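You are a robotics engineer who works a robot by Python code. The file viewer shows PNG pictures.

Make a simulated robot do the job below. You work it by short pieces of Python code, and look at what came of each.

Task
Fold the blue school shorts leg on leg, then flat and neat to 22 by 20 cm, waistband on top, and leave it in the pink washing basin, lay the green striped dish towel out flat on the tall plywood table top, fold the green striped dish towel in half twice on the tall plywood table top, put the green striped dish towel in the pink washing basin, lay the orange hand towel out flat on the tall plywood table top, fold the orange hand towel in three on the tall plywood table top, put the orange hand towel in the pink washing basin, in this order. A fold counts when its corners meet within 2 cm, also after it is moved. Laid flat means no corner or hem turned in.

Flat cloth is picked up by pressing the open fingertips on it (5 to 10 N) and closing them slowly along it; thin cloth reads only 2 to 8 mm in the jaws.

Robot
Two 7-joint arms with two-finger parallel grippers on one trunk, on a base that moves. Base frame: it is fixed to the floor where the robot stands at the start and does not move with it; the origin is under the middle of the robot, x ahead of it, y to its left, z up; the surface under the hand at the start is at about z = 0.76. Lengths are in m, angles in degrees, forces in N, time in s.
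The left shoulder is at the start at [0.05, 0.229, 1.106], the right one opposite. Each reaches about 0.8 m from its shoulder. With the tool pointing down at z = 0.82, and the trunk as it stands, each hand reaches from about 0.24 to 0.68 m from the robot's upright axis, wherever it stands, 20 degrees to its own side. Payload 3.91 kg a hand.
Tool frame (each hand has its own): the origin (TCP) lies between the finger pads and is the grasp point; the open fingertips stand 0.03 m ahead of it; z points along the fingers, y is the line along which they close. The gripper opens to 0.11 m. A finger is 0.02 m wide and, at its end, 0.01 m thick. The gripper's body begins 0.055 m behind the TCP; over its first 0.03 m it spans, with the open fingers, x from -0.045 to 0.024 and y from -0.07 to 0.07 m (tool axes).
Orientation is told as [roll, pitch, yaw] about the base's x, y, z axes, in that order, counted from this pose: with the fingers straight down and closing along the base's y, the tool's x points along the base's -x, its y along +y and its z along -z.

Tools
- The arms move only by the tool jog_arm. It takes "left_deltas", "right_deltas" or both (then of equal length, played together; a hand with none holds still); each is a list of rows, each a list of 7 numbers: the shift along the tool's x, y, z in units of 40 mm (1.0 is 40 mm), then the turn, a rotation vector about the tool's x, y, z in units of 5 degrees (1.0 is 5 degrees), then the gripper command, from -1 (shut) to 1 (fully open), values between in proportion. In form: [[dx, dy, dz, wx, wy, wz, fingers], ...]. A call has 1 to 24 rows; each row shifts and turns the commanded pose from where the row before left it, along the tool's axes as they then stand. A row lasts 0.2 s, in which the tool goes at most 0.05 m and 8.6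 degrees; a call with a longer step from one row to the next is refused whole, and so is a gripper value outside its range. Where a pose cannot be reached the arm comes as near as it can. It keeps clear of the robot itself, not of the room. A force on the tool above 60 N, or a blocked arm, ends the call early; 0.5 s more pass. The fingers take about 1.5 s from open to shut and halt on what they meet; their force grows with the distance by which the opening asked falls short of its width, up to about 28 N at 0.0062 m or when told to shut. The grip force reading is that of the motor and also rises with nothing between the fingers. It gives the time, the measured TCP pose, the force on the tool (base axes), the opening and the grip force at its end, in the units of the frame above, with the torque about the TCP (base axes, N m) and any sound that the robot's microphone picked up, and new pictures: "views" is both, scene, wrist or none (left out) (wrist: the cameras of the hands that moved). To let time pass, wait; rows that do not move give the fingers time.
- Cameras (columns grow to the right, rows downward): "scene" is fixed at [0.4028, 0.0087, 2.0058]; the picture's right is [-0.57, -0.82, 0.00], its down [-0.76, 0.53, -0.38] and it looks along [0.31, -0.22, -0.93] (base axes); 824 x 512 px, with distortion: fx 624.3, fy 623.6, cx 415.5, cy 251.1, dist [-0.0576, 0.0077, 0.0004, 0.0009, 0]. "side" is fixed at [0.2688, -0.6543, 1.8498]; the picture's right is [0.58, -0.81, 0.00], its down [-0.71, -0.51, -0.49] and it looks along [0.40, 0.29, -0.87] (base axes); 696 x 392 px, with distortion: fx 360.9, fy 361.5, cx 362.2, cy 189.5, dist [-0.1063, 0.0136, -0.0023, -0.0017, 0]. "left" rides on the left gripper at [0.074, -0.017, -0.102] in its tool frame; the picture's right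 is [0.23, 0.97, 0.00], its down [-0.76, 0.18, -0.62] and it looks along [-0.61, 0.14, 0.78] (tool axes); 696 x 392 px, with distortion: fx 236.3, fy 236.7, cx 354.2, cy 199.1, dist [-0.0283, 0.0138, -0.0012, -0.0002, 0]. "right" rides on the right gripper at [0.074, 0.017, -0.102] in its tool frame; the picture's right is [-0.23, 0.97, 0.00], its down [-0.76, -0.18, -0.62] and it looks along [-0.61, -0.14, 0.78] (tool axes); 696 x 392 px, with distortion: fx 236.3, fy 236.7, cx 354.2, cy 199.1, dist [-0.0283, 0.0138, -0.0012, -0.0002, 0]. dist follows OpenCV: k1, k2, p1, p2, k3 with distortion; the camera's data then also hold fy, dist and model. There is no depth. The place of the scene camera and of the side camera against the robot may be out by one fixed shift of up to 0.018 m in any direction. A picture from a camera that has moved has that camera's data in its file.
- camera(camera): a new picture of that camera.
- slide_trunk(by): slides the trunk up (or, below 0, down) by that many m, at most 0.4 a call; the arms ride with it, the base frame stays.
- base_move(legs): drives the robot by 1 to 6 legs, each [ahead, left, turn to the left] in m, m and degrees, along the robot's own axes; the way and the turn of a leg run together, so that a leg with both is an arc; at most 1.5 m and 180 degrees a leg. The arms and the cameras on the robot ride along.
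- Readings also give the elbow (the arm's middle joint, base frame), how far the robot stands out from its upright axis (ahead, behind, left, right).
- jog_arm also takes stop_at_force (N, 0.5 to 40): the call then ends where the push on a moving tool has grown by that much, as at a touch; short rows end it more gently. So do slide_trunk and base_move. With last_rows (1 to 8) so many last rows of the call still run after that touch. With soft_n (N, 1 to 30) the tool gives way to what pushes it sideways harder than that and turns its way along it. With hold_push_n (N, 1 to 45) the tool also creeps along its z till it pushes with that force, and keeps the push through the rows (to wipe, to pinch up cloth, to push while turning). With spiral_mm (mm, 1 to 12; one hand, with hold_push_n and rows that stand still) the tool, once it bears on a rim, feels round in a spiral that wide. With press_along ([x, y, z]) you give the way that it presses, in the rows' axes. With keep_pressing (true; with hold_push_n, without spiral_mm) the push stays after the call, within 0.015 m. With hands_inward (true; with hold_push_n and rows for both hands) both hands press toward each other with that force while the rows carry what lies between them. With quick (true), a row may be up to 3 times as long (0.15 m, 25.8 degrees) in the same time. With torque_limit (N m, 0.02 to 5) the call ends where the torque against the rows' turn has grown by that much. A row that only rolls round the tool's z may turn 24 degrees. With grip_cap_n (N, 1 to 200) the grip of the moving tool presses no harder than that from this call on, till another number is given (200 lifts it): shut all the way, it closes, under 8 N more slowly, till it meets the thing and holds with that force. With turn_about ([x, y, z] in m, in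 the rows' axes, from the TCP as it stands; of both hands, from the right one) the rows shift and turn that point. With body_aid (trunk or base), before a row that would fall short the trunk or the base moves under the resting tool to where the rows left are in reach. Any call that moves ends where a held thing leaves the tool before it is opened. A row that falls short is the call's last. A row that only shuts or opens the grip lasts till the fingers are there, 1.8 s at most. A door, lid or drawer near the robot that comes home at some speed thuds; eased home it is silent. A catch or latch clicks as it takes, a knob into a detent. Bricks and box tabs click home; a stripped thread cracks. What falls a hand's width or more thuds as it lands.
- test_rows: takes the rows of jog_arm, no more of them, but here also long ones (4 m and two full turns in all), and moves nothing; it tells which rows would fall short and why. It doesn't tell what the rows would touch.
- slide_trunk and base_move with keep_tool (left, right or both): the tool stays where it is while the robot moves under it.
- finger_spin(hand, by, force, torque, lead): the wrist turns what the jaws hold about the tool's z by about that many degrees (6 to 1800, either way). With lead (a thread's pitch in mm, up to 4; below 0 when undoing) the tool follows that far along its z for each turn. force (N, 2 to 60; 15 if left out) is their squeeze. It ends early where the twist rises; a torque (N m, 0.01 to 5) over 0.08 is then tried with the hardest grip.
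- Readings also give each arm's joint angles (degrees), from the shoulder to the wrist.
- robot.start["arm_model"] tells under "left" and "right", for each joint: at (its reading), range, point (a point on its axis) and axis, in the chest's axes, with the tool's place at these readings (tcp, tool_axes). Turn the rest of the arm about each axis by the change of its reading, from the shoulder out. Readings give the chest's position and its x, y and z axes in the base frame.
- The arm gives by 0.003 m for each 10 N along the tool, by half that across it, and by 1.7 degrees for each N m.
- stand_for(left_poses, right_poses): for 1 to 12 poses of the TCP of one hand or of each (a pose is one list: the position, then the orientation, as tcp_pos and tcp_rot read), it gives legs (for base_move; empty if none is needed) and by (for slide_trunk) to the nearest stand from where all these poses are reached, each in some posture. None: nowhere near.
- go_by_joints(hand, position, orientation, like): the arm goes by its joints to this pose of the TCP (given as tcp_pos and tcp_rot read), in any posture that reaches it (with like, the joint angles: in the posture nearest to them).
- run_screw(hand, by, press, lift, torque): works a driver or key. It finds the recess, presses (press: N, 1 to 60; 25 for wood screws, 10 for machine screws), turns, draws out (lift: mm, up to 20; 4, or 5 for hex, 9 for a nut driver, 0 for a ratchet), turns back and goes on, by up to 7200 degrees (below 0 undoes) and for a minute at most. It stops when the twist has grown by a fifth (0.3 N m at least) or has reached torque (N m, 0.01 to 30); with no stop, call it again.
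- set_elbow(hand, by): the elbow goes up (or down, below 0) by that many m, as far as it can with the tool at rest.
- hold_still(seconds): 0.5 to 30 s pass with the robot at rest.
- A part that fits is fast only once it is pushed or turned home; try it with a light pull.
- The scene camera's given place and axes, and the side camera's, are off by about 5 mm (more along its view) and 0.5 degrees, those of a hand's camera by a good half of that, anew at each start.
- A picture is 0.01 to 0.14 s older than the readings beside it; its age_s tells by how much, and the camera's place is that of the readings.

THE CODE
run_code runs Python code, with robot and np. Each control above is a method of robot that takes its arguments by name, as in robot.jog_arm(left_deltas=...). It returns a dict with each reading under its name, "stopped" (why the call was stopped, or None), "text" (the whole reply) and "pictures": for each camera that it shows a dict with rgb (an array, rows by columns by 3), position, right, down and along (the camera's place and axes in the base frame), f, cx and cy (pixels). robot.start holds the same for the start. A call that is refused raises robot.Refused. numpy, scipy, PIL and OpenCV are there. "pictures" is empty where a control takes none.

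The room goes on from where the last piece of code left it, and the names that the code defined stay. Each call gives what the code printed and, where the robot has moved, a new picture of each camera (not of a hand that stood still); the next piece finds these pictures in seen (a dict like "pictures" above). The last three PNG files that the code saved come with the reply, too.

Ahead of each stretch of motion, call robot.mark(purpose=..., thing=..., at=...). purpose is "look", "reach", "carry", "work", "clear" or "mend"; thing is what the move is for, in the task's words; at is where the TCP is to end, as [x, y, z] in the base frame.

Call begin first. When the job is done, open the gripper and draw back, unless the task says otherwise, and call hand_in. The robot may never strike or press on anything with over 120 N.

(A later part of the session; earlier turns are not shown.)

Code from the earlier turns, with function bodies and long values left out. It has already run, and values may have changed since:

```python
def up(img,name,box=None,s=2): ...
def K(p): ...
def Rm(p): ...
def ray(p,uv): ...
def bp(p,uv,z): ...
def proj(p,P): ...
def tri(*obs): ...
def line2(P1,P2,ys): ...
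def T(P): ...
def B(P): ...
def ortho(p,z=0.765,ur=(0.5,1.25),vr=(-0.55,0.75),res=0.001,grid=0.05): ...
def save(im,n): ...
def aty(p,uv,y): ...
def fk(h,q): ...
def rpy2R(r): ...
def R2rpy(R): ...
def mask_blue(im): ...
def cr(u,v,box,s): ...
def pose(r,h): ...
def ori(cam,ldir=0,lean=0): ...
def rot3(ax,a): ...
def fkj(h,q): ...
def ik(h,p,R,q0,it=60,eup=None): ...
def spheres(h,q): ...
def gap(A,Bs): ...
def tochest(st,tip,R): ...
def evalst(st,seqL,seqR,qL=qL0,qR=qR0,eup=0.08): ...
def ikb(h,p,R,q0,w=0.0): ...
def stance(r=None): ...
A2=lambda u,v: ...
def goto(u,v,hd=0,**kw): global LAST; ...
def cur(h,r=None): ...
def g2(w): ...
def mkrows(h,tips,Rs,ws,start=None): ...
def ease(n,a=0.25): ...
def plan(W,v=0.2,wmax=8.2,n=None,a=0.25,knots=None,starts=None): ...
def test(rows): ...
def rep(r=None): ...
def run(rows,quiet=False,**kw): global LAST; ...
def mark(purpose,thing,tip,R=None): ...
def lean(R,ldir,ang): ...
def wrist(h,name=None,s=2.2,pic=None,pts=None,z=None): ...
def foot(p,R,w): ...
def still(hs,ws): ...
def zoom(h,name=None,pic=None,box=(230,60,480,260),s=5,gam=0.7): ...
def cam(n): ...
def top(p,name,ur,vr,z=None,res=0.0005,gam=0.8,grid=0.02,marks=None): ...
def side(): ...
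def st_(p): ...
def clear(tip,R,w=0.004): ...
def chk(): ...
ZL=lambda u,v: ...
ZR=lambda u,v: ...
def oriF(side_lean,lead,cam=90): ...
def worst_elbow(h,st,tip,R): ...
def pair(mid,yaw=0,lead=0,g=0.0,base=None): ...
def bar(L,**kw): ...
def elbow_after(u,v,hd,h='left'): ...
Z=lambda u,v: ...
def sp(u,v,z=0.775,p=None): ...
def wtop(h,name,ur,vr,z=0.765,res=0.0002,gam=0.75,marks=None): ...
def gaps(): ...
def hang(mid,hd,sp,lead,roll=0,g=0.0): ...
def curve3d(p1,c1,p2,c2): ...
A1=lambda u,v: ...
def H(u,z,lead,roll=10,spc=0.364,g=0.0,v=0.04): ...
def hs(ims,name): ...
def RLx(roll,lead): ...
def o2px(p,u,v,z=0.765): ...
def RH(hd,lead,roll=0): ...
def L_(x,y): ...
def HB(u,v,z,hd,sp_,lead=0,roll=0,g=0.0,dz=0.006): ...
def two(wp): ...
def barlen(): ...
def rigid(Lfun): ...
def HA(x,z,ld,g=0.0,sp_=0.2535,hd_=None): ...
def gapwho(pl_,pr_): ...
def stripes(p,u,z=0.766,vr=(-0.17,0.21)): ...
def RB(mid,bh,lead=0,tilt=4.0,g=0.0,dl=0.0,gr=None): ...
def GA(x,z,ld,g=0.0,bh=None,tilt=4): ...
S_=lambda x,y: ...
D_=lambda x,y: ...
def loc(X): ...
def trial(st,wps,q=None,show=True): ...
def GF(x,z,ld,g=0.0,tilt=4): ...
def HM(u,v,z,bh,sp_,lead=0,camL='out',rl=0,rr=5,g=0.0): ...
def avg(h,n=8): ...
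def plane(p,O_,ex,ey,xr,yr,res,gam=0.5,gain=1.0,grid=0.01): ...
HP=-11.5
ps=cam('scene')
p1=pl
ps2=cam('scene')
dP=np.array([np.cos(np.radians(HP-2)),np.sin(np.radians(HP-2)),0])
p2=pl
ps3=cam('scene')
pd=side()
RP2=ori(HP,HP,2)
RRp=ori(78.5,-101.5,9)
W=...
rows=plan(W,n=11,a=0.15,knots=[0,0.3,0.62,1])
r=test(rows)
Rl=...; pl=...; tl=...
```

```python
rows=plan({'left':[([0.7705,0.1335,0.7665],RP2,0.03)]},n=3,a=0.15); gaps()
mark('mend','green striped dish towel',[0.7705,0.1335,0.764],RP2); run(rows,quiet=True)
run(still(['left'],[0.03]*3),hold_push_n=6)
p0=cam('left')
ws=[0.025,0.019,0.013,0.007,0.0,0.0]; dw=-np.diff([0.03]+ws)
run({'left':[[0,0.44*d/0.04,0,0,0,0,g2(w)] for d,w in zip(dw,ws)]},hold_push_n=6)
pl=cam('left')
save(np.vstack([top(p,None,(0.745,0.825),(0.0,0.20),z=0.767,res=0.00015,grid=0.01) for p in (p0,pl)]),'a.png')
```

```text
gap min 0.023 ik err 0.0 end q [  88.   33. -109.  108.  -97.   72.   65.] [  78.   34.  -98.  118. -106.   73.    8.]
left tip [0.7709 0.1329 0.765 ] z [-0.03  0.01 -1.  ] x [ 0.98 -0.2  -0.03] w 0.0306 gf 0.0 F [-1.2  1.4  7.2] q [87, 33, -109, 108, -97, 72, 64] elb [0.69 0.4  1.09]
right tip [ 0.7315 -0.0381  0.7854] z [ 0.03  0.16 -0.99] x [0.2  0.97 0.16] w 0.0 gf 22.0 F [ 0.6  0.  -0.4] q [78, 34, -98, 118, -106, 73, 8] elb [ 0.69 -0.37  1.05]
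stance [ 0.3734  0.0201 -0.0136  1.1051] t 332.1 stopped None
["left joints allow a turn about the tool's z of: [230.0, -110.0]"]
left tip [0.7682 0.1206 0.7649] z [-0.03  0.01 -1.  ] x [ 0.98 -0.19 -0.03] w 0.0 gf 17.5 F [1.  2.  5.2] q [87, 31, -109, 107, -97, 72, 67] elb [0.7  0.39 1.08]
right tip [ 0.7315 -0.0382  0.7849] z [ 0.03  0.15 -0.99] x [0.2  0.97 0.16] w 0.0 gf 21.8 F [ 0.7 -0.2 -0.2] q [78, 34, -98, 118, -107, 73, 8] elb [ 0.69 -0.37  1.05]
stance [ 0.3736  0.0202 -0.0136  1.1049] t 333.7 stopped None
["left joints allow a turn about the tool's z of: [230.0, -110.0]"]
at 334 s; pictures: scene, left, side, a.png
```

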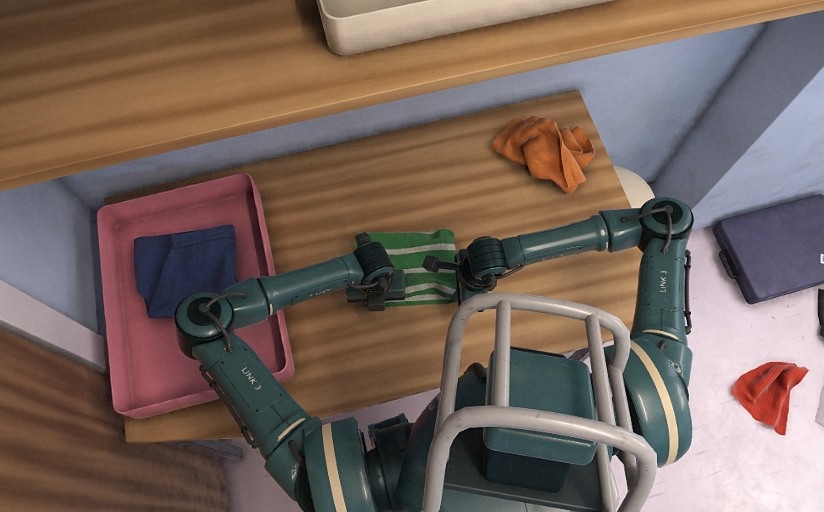

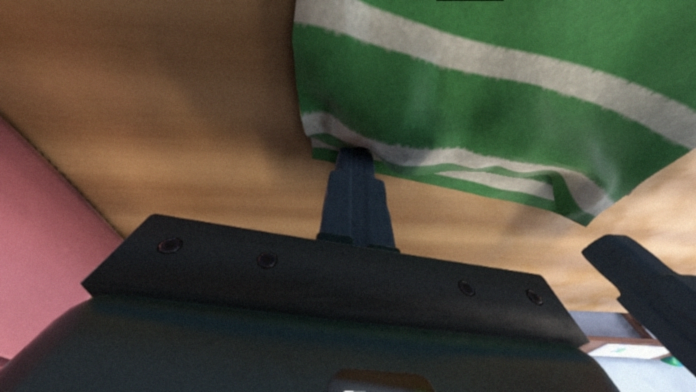

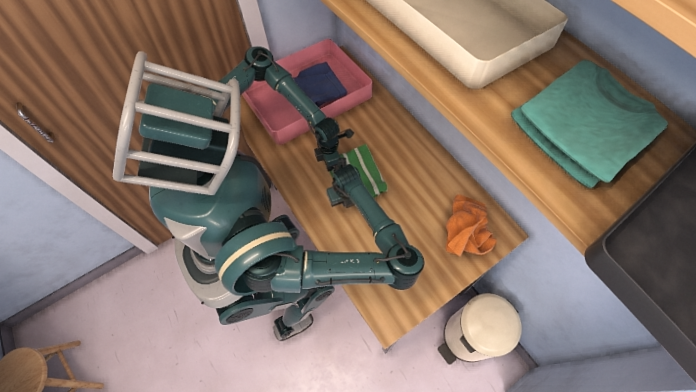

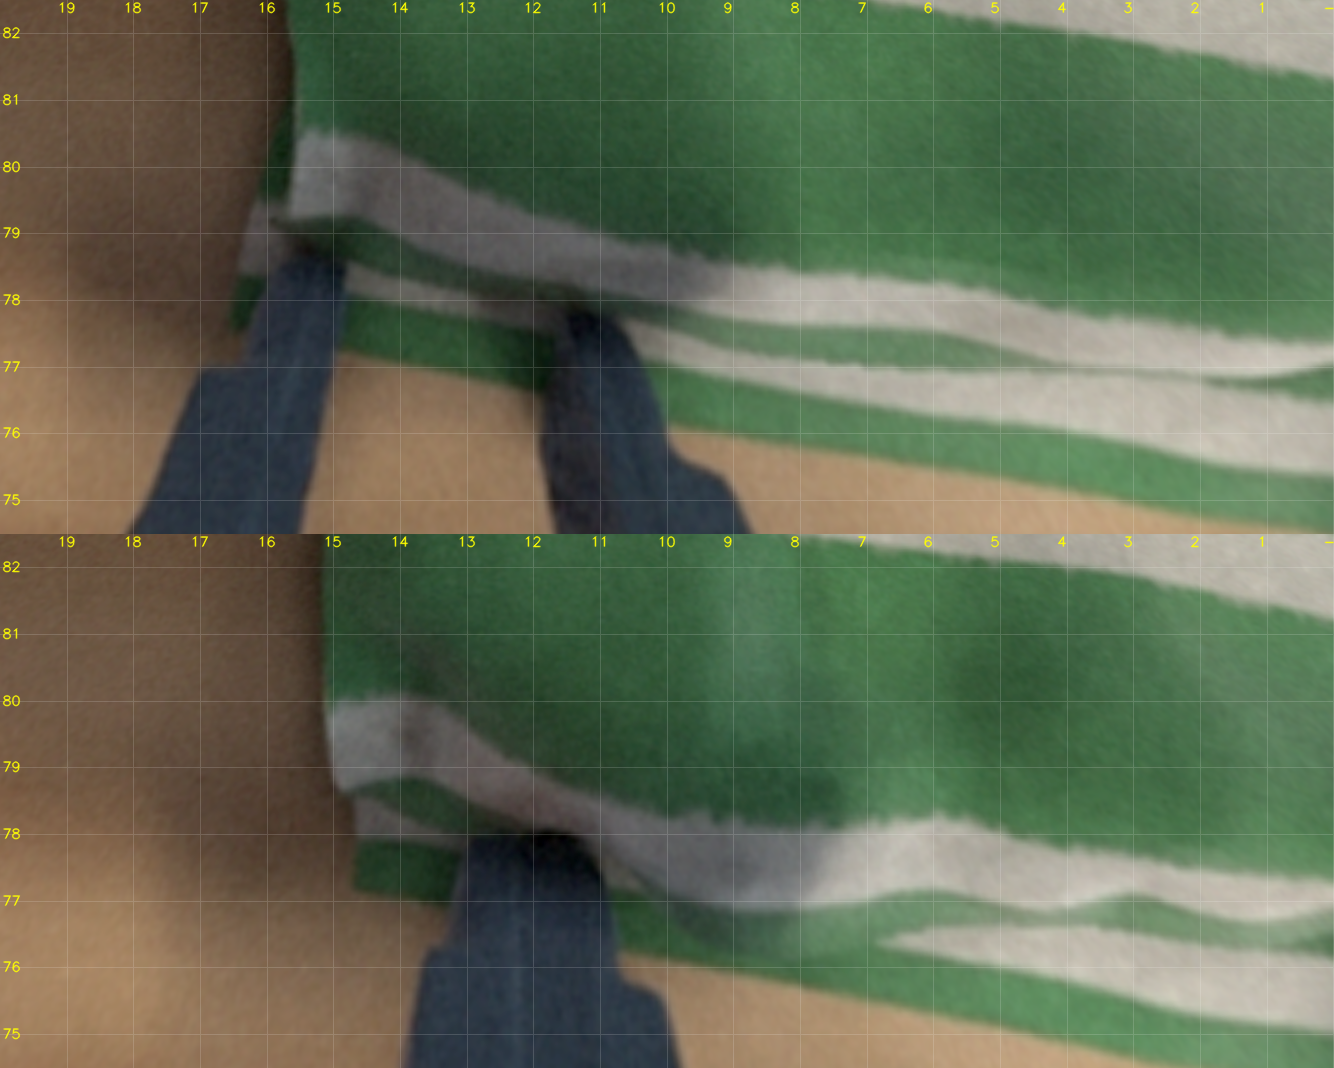

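```python
RT1=ori(78.5,168.5,5); RSr=ori(78.5,-101.5,6)
tl,Rl=cur('left')
W={'left':[(tl+[-0.002,0.002,0.016],ori(0,150,2),0.0),([0.775,0.135,0.785],RT1,0.012)],
   'right':[([0.76,-0.045,0.805],ori(78.5,-101.5,8),0.01),([0.885,-0.052,0.812],RSr,0.05)]}
rows=plan(W,n=14,a=0.12,knots=[0,0.2,1]); r=test(rows); gaps()
if 'every row' in r['text']:
    mark('mend','green striped dish towel',W['left'][-1][0],RT1); run(rows)
    pl=avg('left',4); pl['rgb']=pl['rgb'].astype(np.uint8); tl,Rl=cur('left'); ps=cam('scene')
    top(pl,'a.png',(0.74,0.86),(0.08,0.19),z=0.767,res=0.00013,grid=0.01,gam=0.6,marks=foot(np.r_[tl[:2],0.764],Rl,0.012))
    top(ps,'b.png',(0.70,0.96),(-0.11,0.19),res=0.0003,grid=0.01)
```

```text
14 rows: every row is in reach
gap min 0.026 ik err 0.0 end q [  84.   37. -103.  114. -106.   76.  158.] [ 83.  25. -93.  83. -94.  78. -20.]
left tip [0.7753 0.1345 0.7825] z [ 0.08 -0.02 -1.  ] x [ 0.2   0.98 -0.01] w 0.0119 gf 0.0 F [-0.1  1.4  0.4] q [83, 37, -102, 114, -106, 75, 158] elb [0.68 0.42 1.07]
right tip [ 0.8849 -0.0515  0.8119] z [ 0.02  0.1  -0.99] x [0.2  0.97 0.11] w 0.051 gf 0.1 F [ 0.2 -0.3  0.1] q [83, 25, -94, 83, -93, 77, -20] elb [ 0.71 -0.32  1.07]
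stance [ 0.3738  0.0203 -0.0136  1.1052] t 337.0 stopped None
["left joints allow a turn about the tool's z of: [330.0, -10.0]", "right joints allow a turn about the tool's z of: [190.0, -150.0]"]
frame diff 7.15
at 337 s; pictures: scene, right, left, side, a.png, b.png
```

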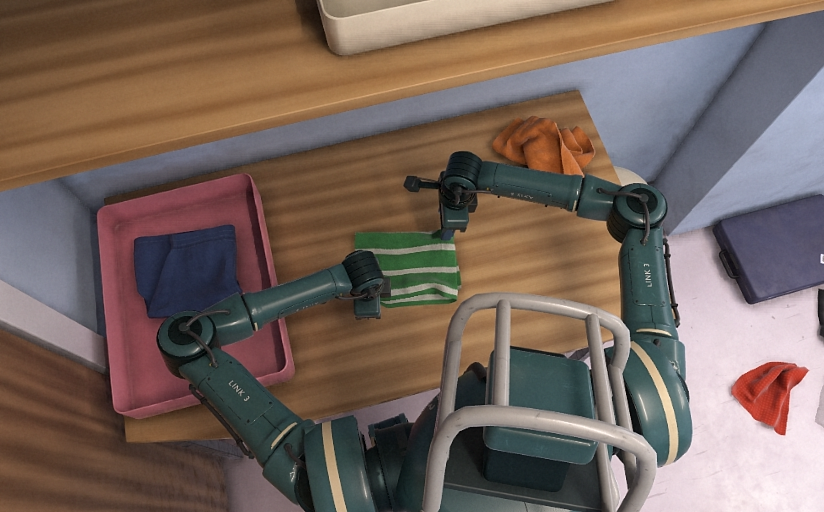

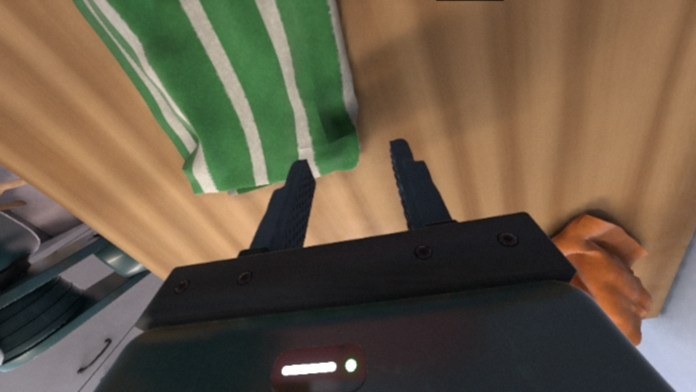

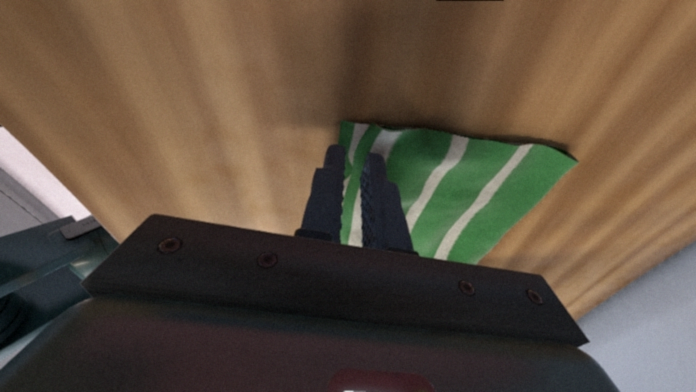

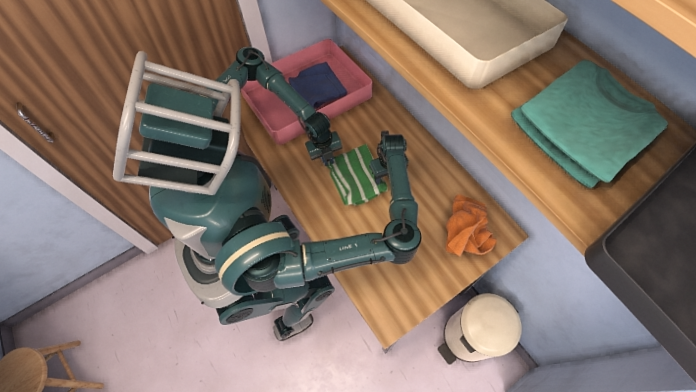

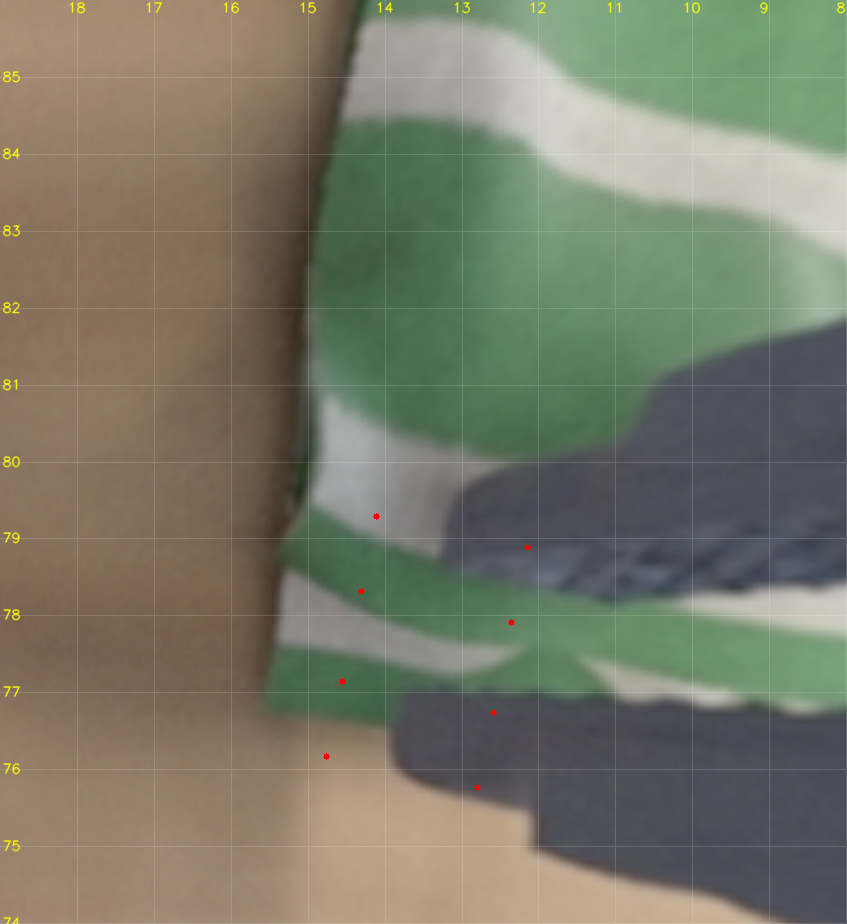

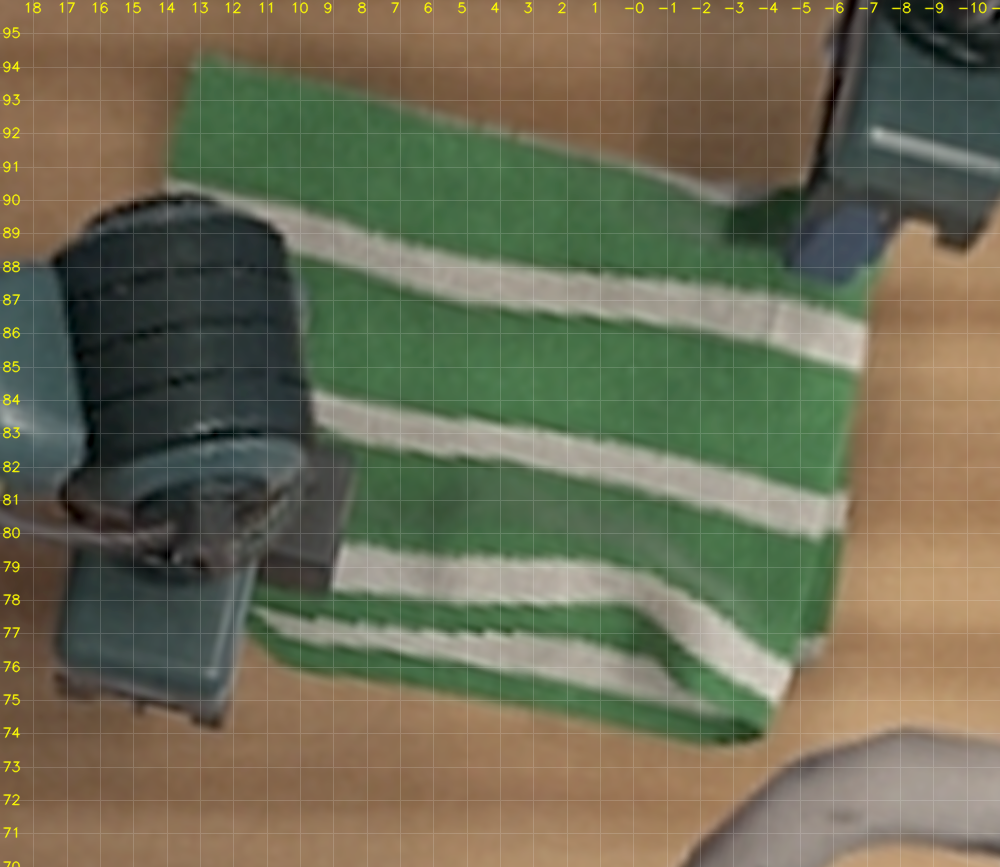

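```python
pl=avg('left',6); pl['rgb']=pl['rgb'].astype(np.uint8); tl,Rl=cur('left')
top(pl,'a.png',(0.75,0.95),(0.09,0.18),z=0.767,res=0.0002,grid=0.01,gam=0.6,marks=foot(np.r_[tl[:2],0.764],Rl,0.012))
zoom('left',name='b.png',pic=pl,box=(315,105,435,250),s=6.5,gam=0.55)
pr=avg('right',4); pr['rgb']=pr['rgb'].astype(np.uint8); zoom('right',name='c.png',pic=pr,box=(70,0,380,210),s=4.2,gam=0.7)
```

```text
frame diff 4.96
frame diff 2.09
at 337 s; pictures: a.png, b.png, c.png
```

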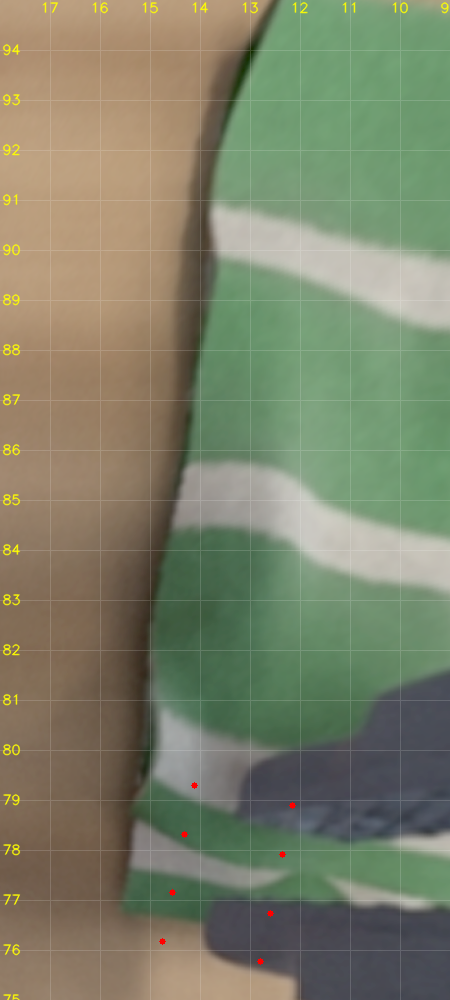

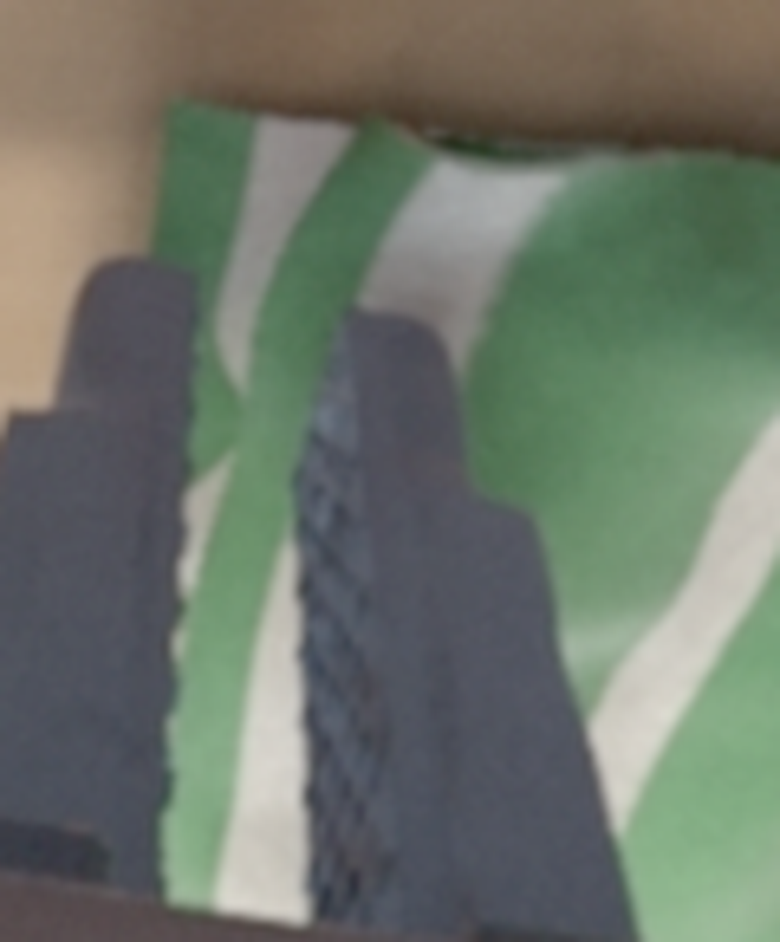

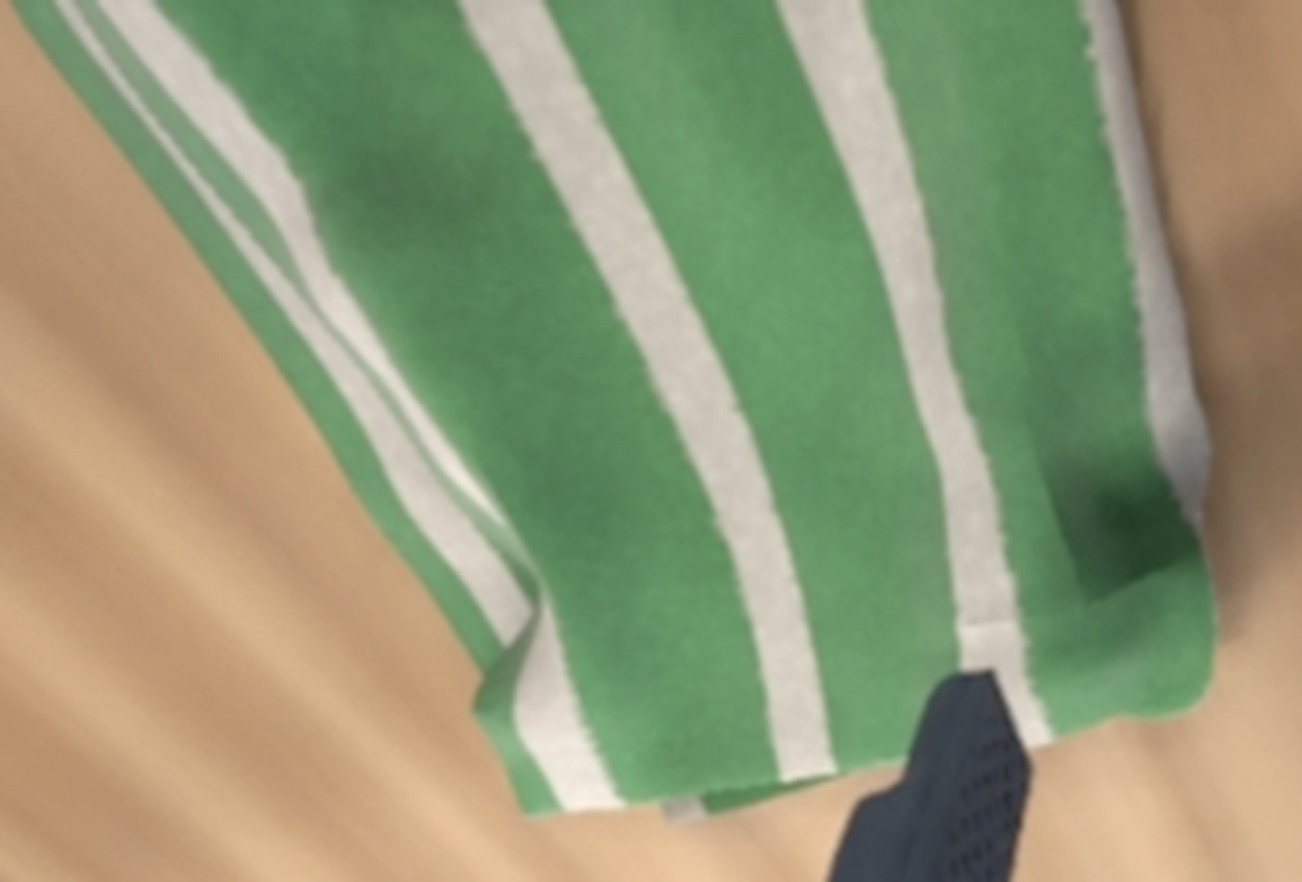

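```python
RT1=ori(78.5,168.5,4)
c=np.array([0.7775,0.1425,0.7665])
rows=plan({'left':[(c,RT1,0.016)]},n=3,a=0.15); test(rows)
mark('mend','green striped dish towel',c,RT1); run(rows,quiet=True)
run(still(['left'],[0.016]*3),hold_push_n=5)
p0=cam('left')
ws=[0.012,0.008,0.004,0.004]; dw=-np.diff([0.016]+ws)
run({'left':[[0,-0.5*d/0.04,0,0,0,0,g2(w)] for d,w in zip(dw,ws)]},hold_push_n=5)
pl=cam('left')
hs([top(p,None,(0.75,0.95),(0.10,0.18),z=0.767,res=0.0002,grid=0.01,gam=0.6) for p in (p0,pl)],'a.png')
```

```text
3 rows: every row is in reach
left tip [0.7774 0.1423 0.7656] z [ 0.07 -0.02 -1.  ] x [ 0.2   0.98 -0.01] w 0.0163 gf 0.6 F [-0.2  0.9  4.4] q [82, 38, -103, 112, -108, 74, 156] elb [0.68 0.42 1.06]
right tip [ 0.8847 -0.0518  0.812 ] z [ 0.02  0.1  -0.99] x [0.2  0.97 0.11] w 0.051 gf 0.1 F [ 0.4 -0.1  0.2] q [83, 25, -94, 84, -93, 77, -20] elb [ 0.71 -0.32  1.07]
stance [ 0.3736  0.0201 -0.0136  1.1053] t 339.1 stopped None
["left joints allow a turn about the tool's z of: [330.0, -20.0]"]
left tip [0.771  0.1433 0.766 ] z [ 0.07 -0.01 -1.  ] x [0.2  0.98 0.  ] w 0.0037 gf 0.1 F [-0.1  1.4  5.8] q [82, 38, -103, 114, -108, 74, 157] elb [0.68 0.43 1.06]
right tip [ 0.8851 -0.0521  0.8123] z [ 0.02  0.1  -0.99] x [0.2  0.97 0.11] w 0.051 gf 0.1 F [ 0.1 -0.1  0.1] q [83, 25, -94, 83, -93, 77, -20] elb [ 0.71 -0.32  1.07]
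stance [ 0.3735  0.02   -0.0136  1.1052] t 340.7 stopped None
["left joints allow a turn about the tool's z of: [330.0, -20.0]"]
at 341 s; pictures: scene, left, side, a.png
```

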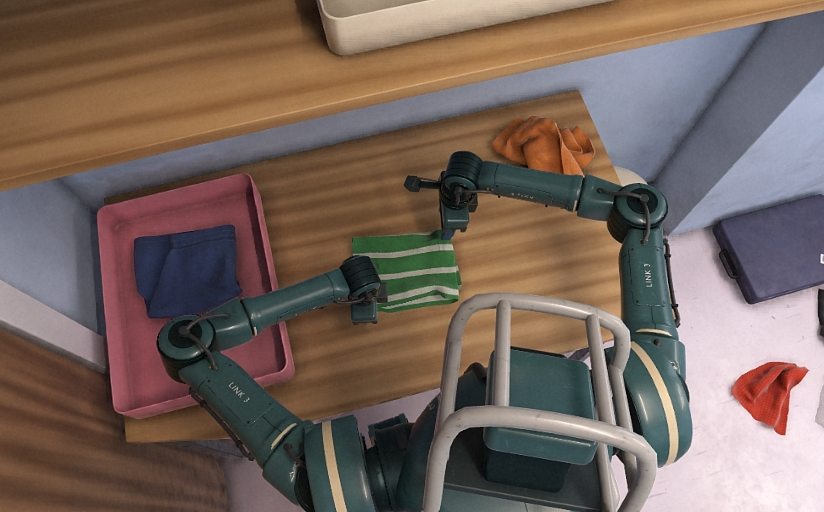

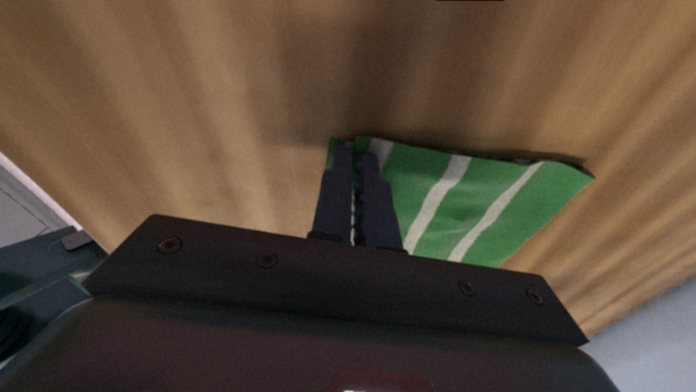

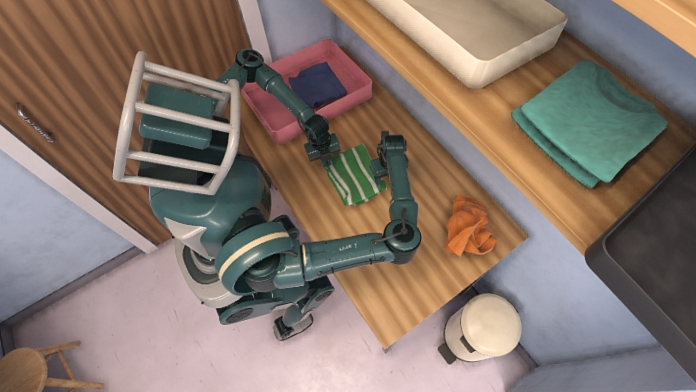

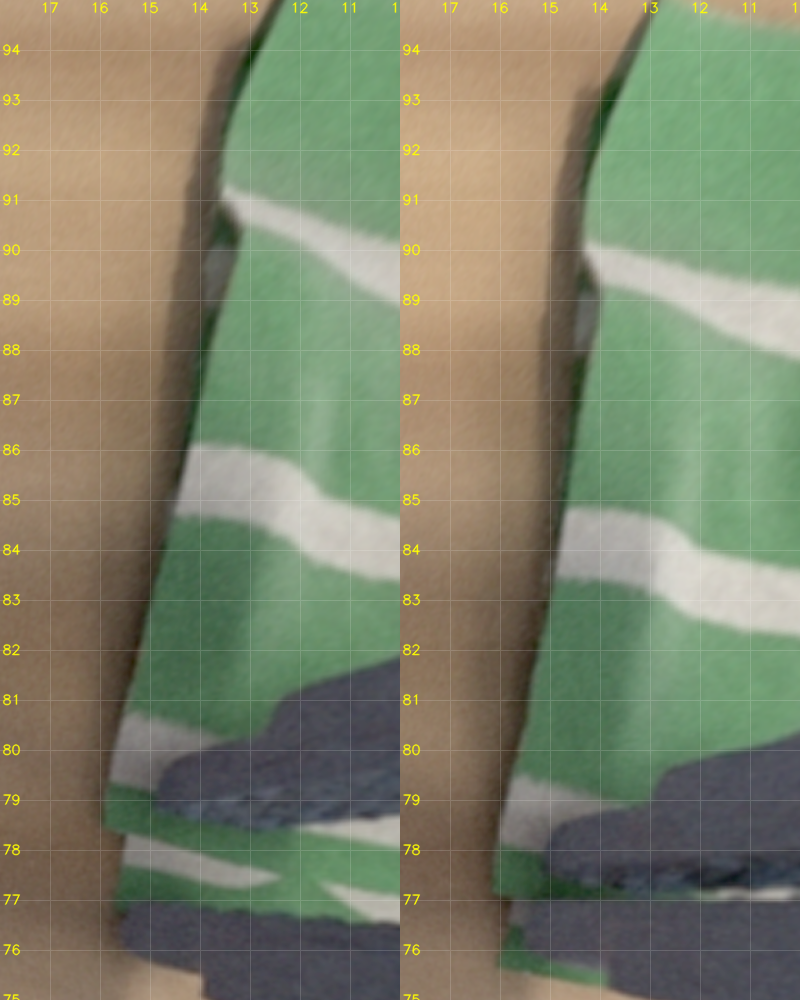

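```python
RT2=ori(80,0,0); tl,Rl=cur('left')
c=np.array([0.8305,0.1305,0.771])
rows=plan({'left':[(tl+[0.002,0,0.02],Rl,0.008),([0.826,0.131,0.79],RT2,0.035),(c,RT2,0.035)]},n=8,a=0.12); test(rows)
mark('mend','green striped dish towel',c,RT2); run(rows,quiet=True)
run(still(['left'],[0.035]*3),hold_push_n=5)
p0=cam('left')
ws=[0.031,0.027,0.024,0.021,0.021]; dw=-np.diff([0.035]+ws)
run({'left':[[0,-0.5*d/0.04,0,0,0,0,g2(w)] for d,w in zip(dw,ws)]},hold_push_n=5)
p1=cam('left')
hs([top(p,None,(0.74,0.95),(0.10,0.18),z=0.767,res=0.0002,grid=0.01,gam=0.6) for p in (p0,p1)],'a.png')
```

```text
8 rows: every row is in reach
left tip [0.8307 0.1309 0.7676] z [ 0.  0. -1.] x [0.18 0.98 0.  ] w 0.0337 gf 0.0 F [-0.5  1.3  5. ] q [81, 31, -100, 96, -99, 77, 146] elb [0.7  0.39 1.06]
right tip [ 0.8851 -0.0522  0.8122] z [ 0.02  0.1  -0.99] x [0.2  0.97 0.11] w 0.051 gf 0.0 F [ 0.5 -0.   0.1] q [83, 25, -94, 83, -93, 77, -20] elb [ 0.71 -0.32  1.07]
stance [ 0.3736  0.0201 -0.0136  1.1053] t 347.0 stopped None
["left joints allow a turn about the tool's z of: [320.0, -20.0]"]
left tip [0.8248 0.1314 0.7678] z [ 0.  0. -1.] x [0.18 0.98 0.  ] w 0.0197 gf 0.1 F [0.8 1.  4.5] q [81, 31, -100, 97, -100, 77, 147] elb [0.7  0.39 1.06]
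right tip [ 0.8852 -0.0522  0.8122] z [ 0.02  0.1  -0.99] x [0.2  0.97 0.11] w 0.051 gf 0.0 F [ 0.2 -0.2  0.2] q [83, 25, -94, 83, -93, 77, -20] elb [ 0.71 -0.32  1.07]
stance [ 0.3737  0.0201 -0.0136  1.1052] t 348.1 stopped None
["left joints allow a turn about the tool's z of: [320.0, -20.0]"]
at 348 s; pictures: scene, left, side, a.png
```

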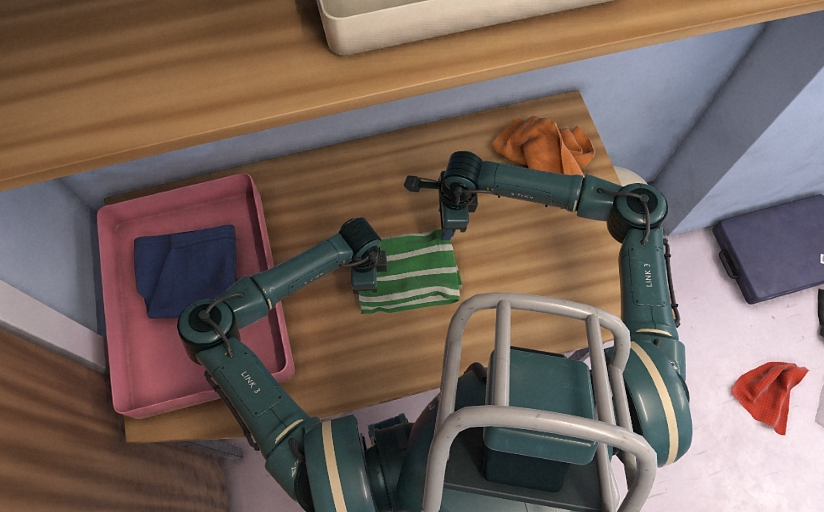

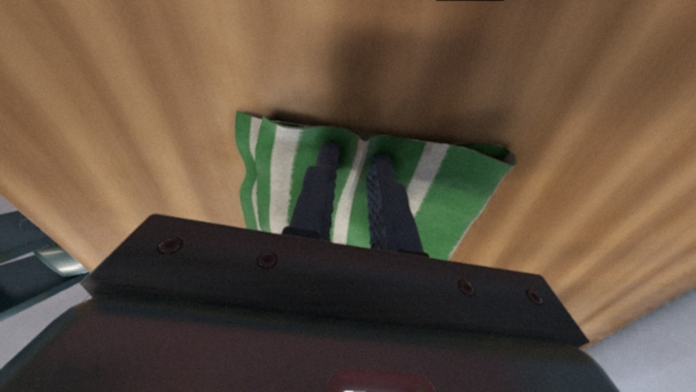

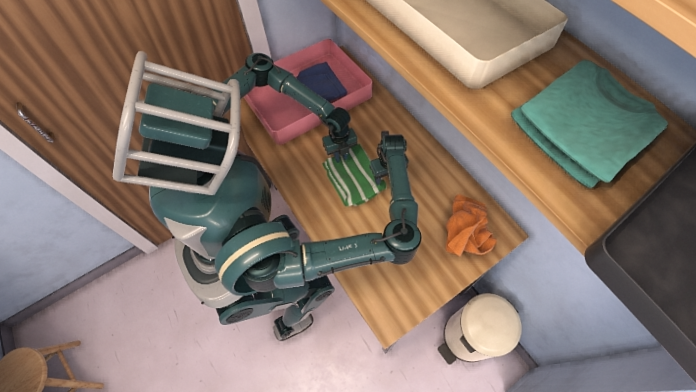

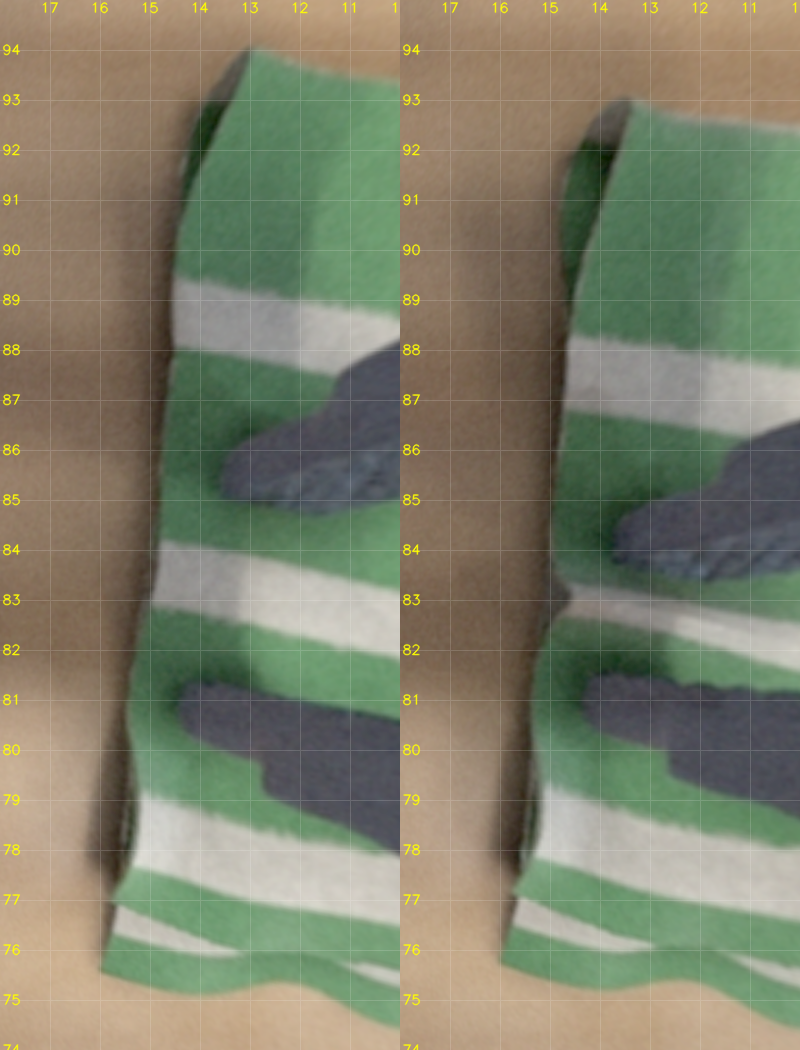

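```python
pa=avg('left',6); pa['rgb']=pa['rgb'].astype(np.uint8)
zoom('left',name='a.png',pic=pa,box=(225,100,400,175),s=8.5,gam=0.45); zoom('left',name='b.png',pic=pa,box=(390,120,530,195),s=9,gam=0.45)
zoom('left',name='c.png',pic=p0,box=(390,120,530,195),s=9,gam=0.45)
```

```text
frame diff 4.56
at 348 s; pictures: a.png, b.png, c.png
```

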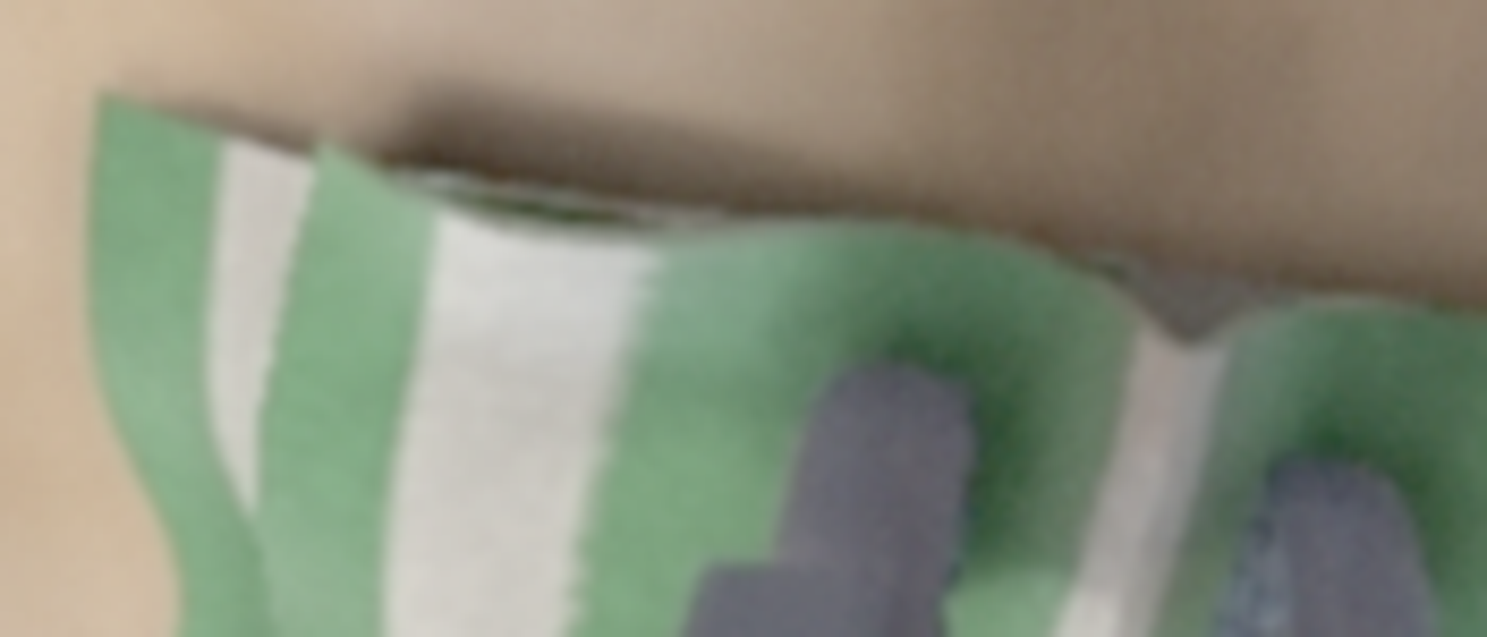

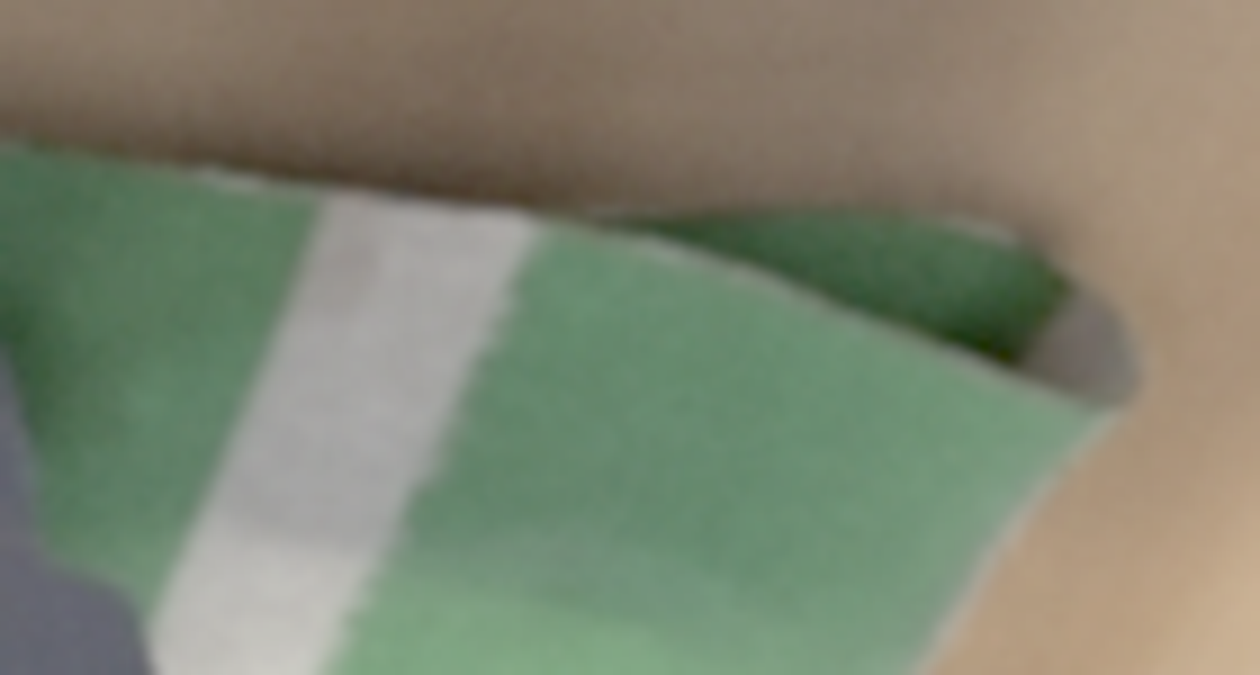

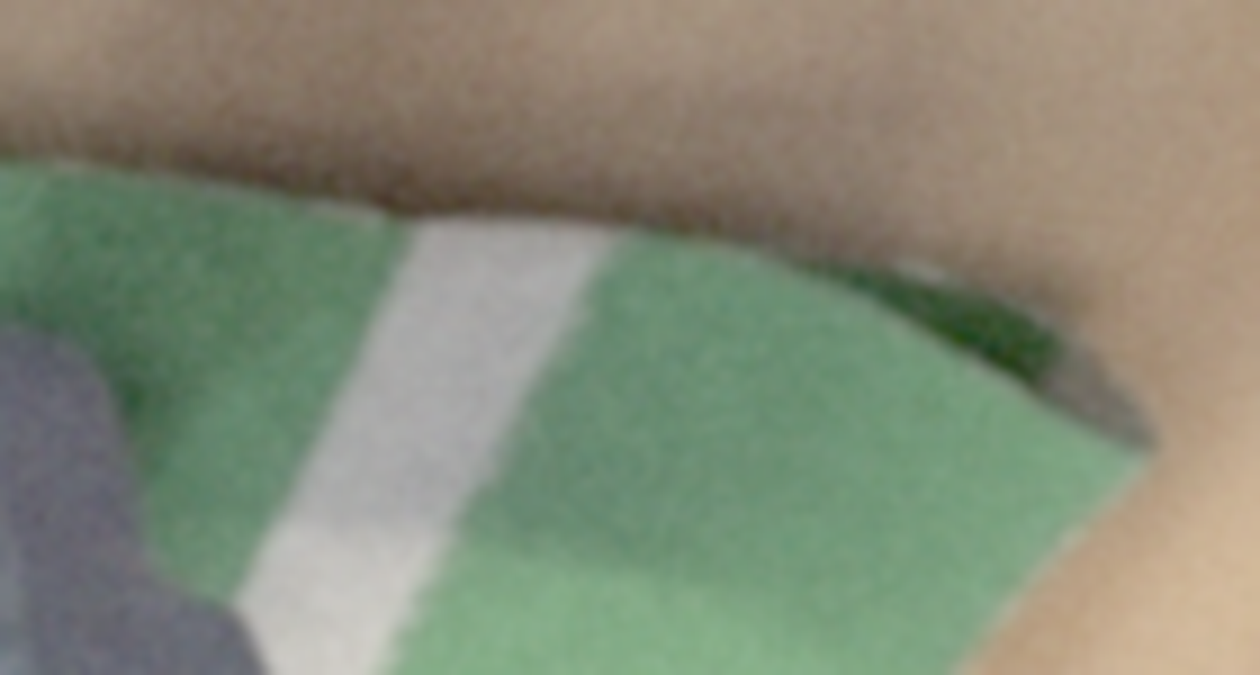

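```python
ws=[0.024,0.028,0.032,0.036,0.036]; dw=np.diff([0.0205]+ws)
run({'left':[[0,-0.5*d/0.04,0,0,0,0,g2(w)] for d,w in zip(dw,ws)]},hold_push_n=5)
p2=cam('left')
tl,Rl=cur('left')
RSl=ori(81,81,2)
rows=plan({'left':[(tl+[0.001,0,0.02],Rl,0.038),([0.87,0.125,0.805],RSl,0.05)]},n=6,a=0.12); test(rows)
mark('reach','green striped dish towel',[0.87,0.125,0.805],RSl); run(rows)
p3=cam('left'); ps=cam('scene')
hs([top(p,None,(0.74,0.95),(0.10,0.18),z=0.767,res=0.0002,grid=0.01,gam=0.6) for p in (p1,p2,p3)],'a.png')
top(ps,'b.png',(0.70,0.96),(-0.11,0.19),res=0.0003,grid=0.01)
```

```text
left tip [0.817  0.1328 0.7676] z [ 0.01 -0.   -1.  ] x [0.17 0.99 0.  ] w 0.0357 gf 0.0 F [1.5 0.5 4.7] q [81, 32, -100, 99, -100, 77, 149] elb [0.69 0.4  1.06]
right tip [ 0.8852 -0.0523  0.8122] z [ 0.02  0.1  -0.99] x [0.2  0.97 0.11] w 0.051 gf 0.0 F [ 0.3 -0.3  0. ] q [83, 25, -94, 83, -93, 77, -20] elb [ 0.71 -0.32  1.07]
stance [ 0.3737  0.0201 -0.0136  1.1052] t 349.3 stopped None
["left joints allow a turn about the tool's z of: [320.0, -20.0]"]
6 rows: every row is in reach
left tip [0.869  0.1252 0.8027] z [-0.01 -0.03 -1.  ] x [ 0.16  0.99 -0.03] w 0.0503 gf 0.1 F [-0.2  1.   0.6] q [84, 28, -96, 87, -94, 80, 140] elb [0.7  0.38 1.07]
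right tip [ 0.8853 -0.0522  0.8122] z [ 0.02  0.1  -0.99] x [0.2  0.97 0.11] w 0.051 gf 0.0 F [ 0.4 -0.2  0.5] q [83, 25, -94, 83, -93, 77, -20] elb [ 0.71 -0.32  1.07]
stance [ 0.3738  0.0201 -0.0136  1.1052] t 351.0 stopped None
["left joints allow a turn about the tool's z of: [310.0, -30.0]"]
at 351 s; pictures: scene, left, side, a.png, b.png
```

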